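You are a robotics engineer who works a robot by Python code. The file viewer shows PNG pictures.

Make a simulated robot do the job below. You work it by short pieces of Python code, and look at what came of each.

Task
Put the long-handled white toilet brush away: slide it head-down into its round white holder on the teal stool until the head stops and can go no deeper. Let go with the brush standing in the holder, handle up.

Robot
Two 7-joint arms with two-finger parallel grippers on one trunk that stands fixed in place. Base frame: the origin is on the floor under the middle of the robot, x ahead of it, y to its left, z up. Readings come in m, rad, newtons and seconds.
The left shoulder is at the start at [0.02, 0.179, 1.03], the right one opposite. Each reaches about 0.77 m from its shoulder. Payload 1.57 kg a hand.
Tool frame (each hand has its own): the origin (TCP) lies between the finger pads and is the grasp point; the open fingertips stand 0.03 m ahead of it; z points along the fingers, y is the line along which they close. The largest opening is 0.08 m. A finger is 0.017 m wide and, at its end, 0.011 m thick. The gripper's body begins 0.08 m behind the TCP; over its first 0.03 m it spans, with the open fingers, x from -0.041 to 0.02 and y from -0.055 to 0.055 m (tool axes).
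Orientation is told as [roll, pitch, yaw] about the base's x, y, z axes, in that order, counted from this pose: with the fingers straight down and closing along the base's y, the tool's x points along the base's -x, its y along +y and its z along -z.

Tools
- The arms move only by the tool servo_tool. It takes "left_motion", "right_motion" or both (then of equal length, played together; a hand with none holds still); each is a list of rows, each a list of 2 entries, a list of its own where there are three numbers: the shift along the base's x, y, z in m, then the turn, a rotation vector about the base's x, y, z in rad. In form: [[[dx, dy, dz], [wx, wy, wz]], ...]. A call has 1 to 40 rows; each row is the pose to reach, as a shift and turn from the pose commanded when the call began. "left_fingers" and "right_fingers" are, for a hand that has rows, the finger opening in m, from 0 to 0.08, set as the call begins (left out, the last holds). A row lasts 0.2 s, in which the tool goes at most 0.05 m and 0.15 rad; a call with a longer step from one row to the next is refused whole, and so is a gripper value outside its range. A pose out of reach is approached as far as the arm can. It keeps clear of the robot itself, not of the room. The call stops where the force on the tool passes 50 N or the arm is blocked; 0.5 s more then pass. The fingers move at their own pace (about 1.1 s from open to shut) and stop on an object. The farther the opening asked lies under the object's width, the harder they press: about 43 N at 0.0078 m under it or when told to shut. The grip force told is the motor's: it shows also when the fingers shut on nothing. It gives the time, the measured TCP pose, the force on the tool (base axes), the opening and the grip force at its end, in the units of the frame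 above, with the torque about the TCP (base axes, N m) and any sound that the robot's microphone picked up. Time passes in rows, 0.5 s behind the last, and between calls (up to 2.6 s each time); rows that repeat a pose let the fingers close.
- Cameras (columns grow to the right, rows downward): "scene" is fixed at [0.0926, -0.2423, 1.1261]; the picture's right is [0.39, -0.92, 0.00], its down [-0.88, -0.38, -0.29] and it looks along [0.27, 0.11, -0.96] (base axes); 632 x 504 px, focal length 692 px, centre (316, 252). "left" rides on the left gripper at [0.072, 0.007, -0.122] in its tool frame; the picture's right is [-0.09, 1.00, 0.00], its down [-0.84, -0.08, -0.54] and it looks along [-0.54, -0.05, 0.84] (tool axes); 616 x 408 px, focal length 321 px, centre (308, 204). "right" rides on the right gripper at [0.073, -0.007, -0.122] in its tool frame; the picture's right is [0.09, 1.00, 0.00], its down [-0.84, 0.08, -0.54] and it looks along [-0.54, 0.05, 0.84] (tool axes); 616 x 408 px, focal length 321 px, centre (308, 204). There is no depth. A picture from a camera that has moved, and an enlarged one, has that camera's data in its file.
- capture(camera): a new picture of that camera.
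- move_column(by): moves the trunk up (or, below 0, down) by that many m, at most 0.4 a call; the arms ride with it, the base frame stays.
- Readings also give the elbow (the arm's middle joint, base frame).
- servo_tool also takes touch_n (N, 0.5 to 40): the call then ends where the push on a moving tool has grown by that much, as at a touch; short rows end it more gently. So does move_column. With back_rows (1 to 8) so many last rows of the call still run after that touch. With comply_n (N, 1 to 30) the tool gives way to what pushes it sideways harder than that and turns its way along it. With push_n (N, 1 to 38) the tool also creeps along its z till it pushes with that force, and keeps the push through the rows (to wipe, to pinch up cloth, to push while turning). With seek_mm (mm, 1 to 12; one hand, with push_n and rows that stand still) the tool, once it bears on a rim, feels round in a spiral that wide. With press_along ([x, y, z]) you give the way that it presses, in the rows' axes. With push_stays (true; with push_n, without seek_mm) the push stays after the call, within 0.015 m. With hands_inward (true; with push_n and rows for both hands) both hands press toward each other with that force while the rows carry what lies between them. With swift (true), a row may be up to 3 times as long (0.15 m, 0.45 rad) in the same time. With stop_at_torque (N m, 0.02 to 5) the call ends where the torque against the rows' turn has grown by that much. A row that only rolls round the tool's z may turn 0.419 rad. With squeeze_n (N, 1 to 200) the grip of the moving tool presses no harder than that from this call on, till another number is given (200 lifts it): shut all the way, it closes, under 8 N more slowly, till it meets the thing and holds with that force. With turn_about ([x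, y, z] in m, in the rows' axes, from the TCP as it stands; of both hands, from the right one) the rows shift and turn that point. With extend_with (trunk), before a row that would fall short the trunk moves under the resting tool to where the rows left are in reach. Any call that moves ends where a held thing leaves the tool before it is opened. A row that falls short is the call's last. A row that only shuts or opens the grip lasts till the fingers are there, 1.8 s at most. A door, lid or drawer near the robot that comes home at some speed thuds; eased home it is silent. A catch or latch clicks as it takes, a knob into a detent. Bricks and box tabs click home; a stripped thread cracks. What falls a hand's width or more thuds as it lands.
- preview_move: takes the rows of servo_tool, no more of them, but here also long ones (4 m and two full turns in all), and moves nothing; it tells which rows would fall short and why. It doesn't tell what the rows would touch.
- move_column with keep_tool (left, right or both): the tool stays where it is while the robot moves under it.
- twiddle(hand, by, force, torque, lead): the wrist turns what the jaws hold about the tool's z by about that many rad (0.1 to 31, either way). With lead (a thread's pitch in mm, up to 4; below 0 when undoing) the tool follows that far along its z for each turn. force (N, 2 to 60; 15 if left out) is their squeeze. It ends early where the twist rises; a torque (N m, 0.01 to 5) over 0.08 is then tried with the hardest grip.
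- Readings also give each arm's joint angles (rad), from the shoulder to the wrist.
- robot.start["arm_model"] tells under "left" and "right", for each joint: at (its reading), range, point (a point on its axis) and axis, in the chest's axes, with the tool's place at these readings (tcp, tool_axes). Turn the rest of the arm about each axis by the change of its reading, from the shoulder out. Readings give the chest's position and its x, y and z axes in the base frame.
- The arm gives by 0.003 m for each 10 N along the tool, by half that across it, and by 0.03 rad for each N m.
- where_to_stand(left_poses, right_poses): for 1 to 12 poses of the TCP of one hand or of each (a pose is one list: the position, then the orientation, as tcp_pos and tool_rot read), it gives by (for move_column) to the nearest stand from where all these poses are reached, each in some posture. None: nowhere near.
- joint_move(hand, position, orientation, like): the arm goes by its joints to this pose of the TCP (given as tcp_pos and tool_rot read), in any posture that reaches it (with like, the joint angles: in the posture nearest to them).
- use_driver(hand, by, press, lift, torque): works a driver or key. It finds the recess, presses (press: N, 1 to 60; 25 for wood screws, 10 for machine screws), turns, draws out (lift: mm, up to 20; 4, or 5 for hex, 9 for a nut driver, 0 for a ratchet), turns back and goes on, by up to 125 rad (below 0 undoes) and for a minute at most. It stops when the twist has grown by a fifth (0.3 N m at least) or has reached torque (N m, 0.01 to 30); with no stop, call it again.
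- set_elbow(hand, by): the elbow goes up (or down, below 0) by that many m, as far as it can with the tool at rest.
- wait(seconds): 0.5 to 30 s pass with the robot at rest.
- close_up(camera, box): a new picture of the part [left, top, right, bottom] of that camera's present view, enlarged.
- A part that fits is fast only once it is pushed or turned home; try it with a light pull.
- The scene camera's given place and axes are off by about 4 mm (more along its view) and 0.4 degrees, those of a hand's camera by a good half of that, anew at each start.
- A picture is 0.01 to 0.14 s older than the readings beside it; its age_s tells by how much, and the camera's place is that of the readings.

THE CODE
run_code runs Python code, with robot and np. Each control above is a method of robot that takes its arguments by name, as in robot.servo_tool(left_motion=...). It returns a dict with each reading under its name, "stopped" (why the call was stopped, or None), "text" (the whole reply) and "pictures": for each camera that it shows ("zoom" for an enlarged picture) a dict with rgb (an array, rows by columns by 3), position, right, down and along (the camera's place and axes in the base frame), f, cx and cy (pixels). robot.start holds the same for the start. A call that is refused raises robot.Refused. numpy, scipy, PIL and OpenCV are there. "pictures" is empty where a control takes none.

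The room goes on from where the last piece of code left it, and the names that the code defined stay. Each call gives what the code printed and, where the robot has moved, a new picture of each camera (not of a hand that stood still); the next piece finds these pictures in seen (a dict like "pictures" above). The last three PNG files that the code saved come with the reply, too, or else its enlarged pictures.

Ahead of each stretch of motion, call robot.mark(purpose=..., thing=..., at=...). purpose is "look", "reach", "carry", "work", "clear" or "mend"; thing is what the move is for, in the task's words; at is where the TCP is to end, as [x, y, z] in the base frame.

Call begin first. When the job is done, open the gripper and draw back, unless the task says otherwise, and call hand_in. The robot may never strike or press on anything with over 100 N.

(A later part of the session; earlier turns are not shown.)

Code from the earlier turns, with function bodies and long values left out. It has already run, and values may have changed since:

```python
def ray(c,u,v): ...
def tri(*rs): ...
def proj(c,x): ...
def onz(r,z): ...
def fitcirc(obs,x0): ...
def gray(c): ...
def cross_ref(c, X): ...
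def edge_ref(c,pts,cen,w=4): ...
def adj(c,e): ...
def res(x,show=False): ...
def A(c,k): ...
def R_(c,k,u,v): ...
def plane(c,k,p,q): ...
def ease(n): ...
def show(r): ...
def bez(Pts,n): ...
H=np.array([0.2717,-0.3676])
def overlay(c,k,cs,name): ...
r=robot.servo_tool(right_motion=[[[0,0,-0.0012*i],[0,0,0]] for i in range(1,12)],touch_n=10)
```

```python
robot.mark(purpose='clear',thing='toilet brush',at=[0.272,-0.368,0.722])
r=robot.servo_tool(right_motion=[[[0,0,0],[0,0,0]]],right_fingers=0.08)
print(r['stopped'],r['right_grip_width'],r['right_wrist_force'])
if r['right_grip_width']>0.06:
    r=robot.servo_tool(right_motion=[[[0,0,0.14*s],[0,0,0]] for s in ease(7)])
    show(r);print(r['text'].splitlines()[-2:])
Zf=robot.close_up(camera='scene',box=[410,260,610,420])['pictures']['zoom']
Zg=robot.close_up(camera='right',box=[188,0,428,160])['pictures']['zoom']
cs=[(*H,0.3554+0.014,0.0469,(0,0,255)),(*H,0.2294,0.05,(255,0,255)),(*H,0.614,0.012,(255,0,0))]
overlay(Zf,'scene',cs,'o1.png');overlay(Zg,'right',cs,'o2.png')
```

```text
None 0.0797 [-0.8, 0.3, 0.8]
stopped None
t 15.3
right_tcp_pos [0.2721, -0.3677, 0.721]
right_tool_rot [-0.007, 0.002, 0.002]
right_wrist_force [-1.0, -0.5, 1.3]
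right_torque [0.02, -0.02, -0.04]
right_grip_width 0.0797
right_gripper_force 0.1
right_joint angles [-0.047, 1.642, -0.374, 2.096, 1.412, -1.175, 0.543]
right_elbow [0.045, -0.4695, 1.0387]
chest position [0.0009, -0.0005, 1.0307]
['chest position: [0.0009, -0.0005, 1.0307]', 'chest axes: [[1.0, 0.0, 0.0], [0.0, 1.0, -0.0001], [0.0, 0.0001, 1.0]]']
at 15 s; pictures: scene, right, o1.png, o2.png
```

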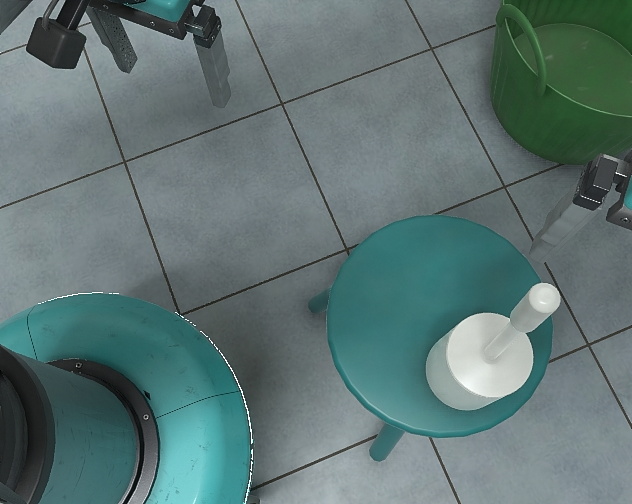

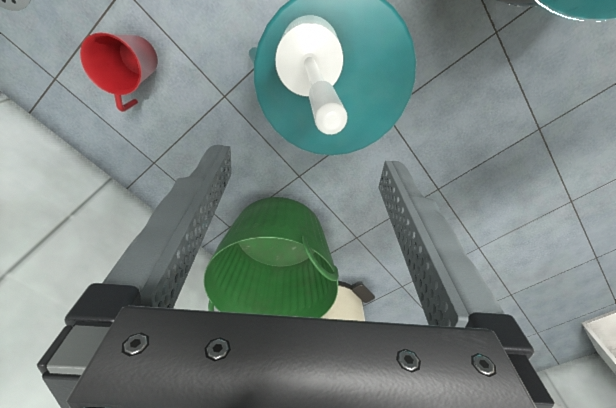

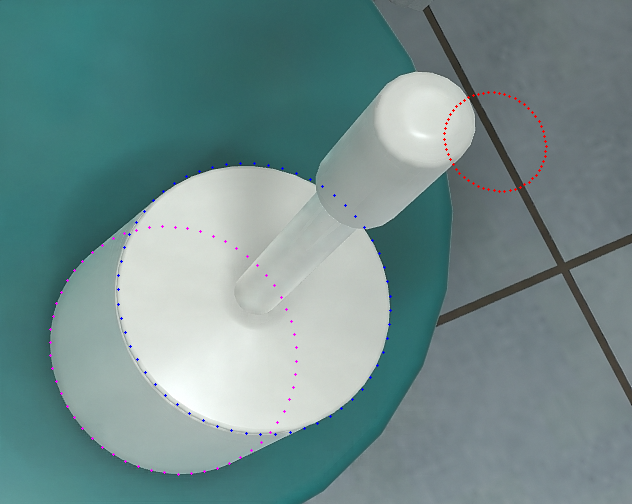

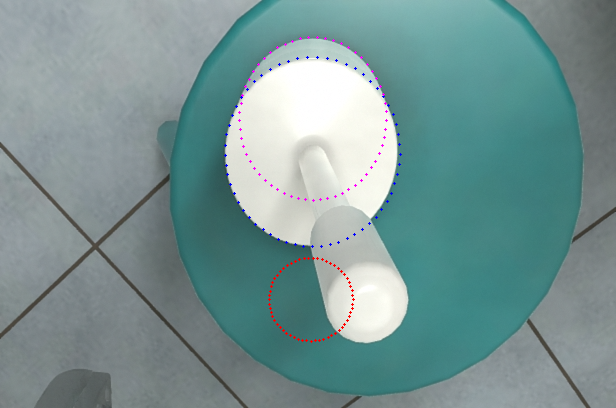

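```python
top,e=tri(R_(Zf,'scene',423,122),R_(Zg,'right',367,300));print(top,e)
mid,e=tri(R_(Zf,'scene',257,294),R_(Zg,'right',313,157));print(mid,e)
d=top-mid;print('lean deg',np.degrees(np.arctan2(np.hypot(*d[:2]),d[2])))
w=robot.wait(seconds=1.5);print(w['stopped'],w['t'])
Zh=robot.close_up(camera='scene',box=[410,260,610,420])['pictures']['zoom']
Zi=robot.close_up(camera='right',box=[188,0,428,160])['pictures']['zoom']
Zj=robot.close_up(camera='left',box=[0,20,103,88])['pictures']['zoom']
```

```text
[ 0.27093824 -0.35119603  0.61028969] [0.0001, 0.0001]
[ 0.27064768 -0.3671424   0.37760739] [0.0002, 0.0002]
lean deg 3.9211588844336007
None 16.8
at 17 s; pictures: scene, 038_zoom.png, 039_zoom.png, 040_zoom.png
```

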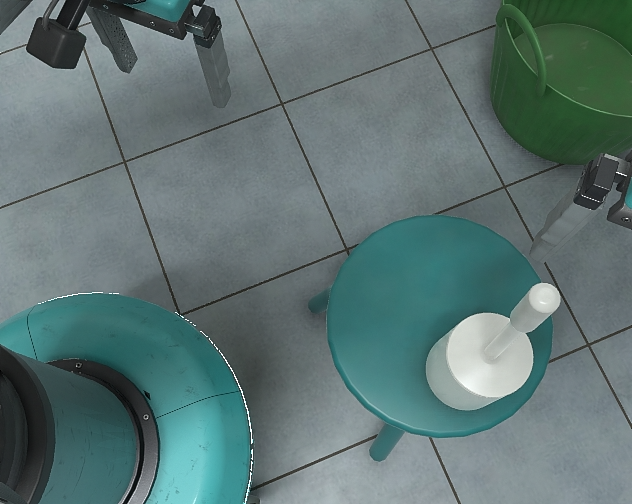

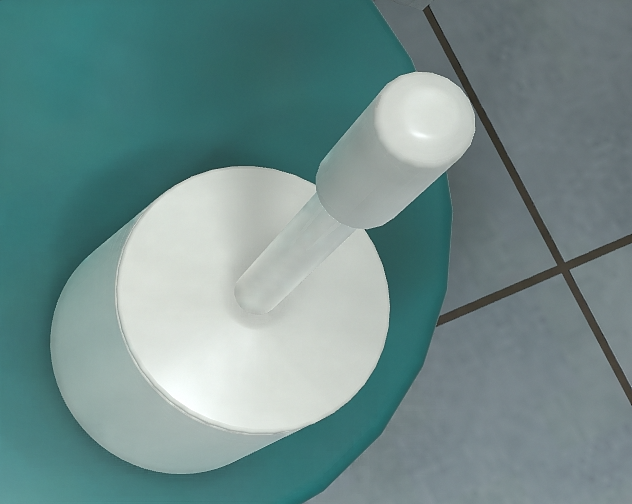

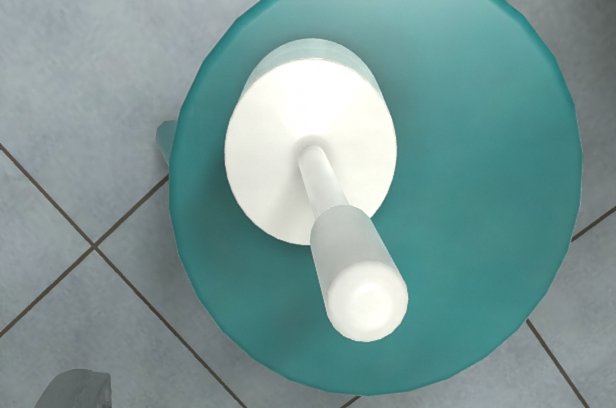

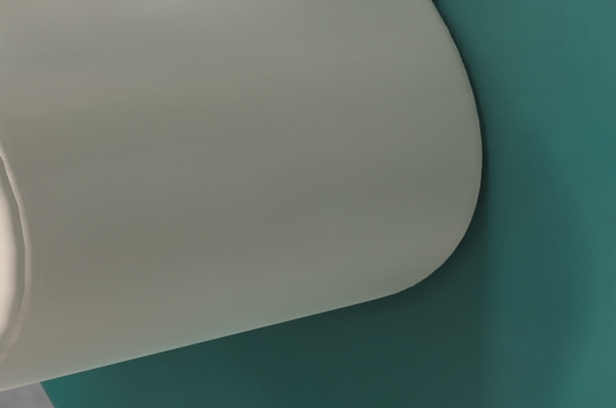

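Request:
hand_in()

```text
Handed in.
```

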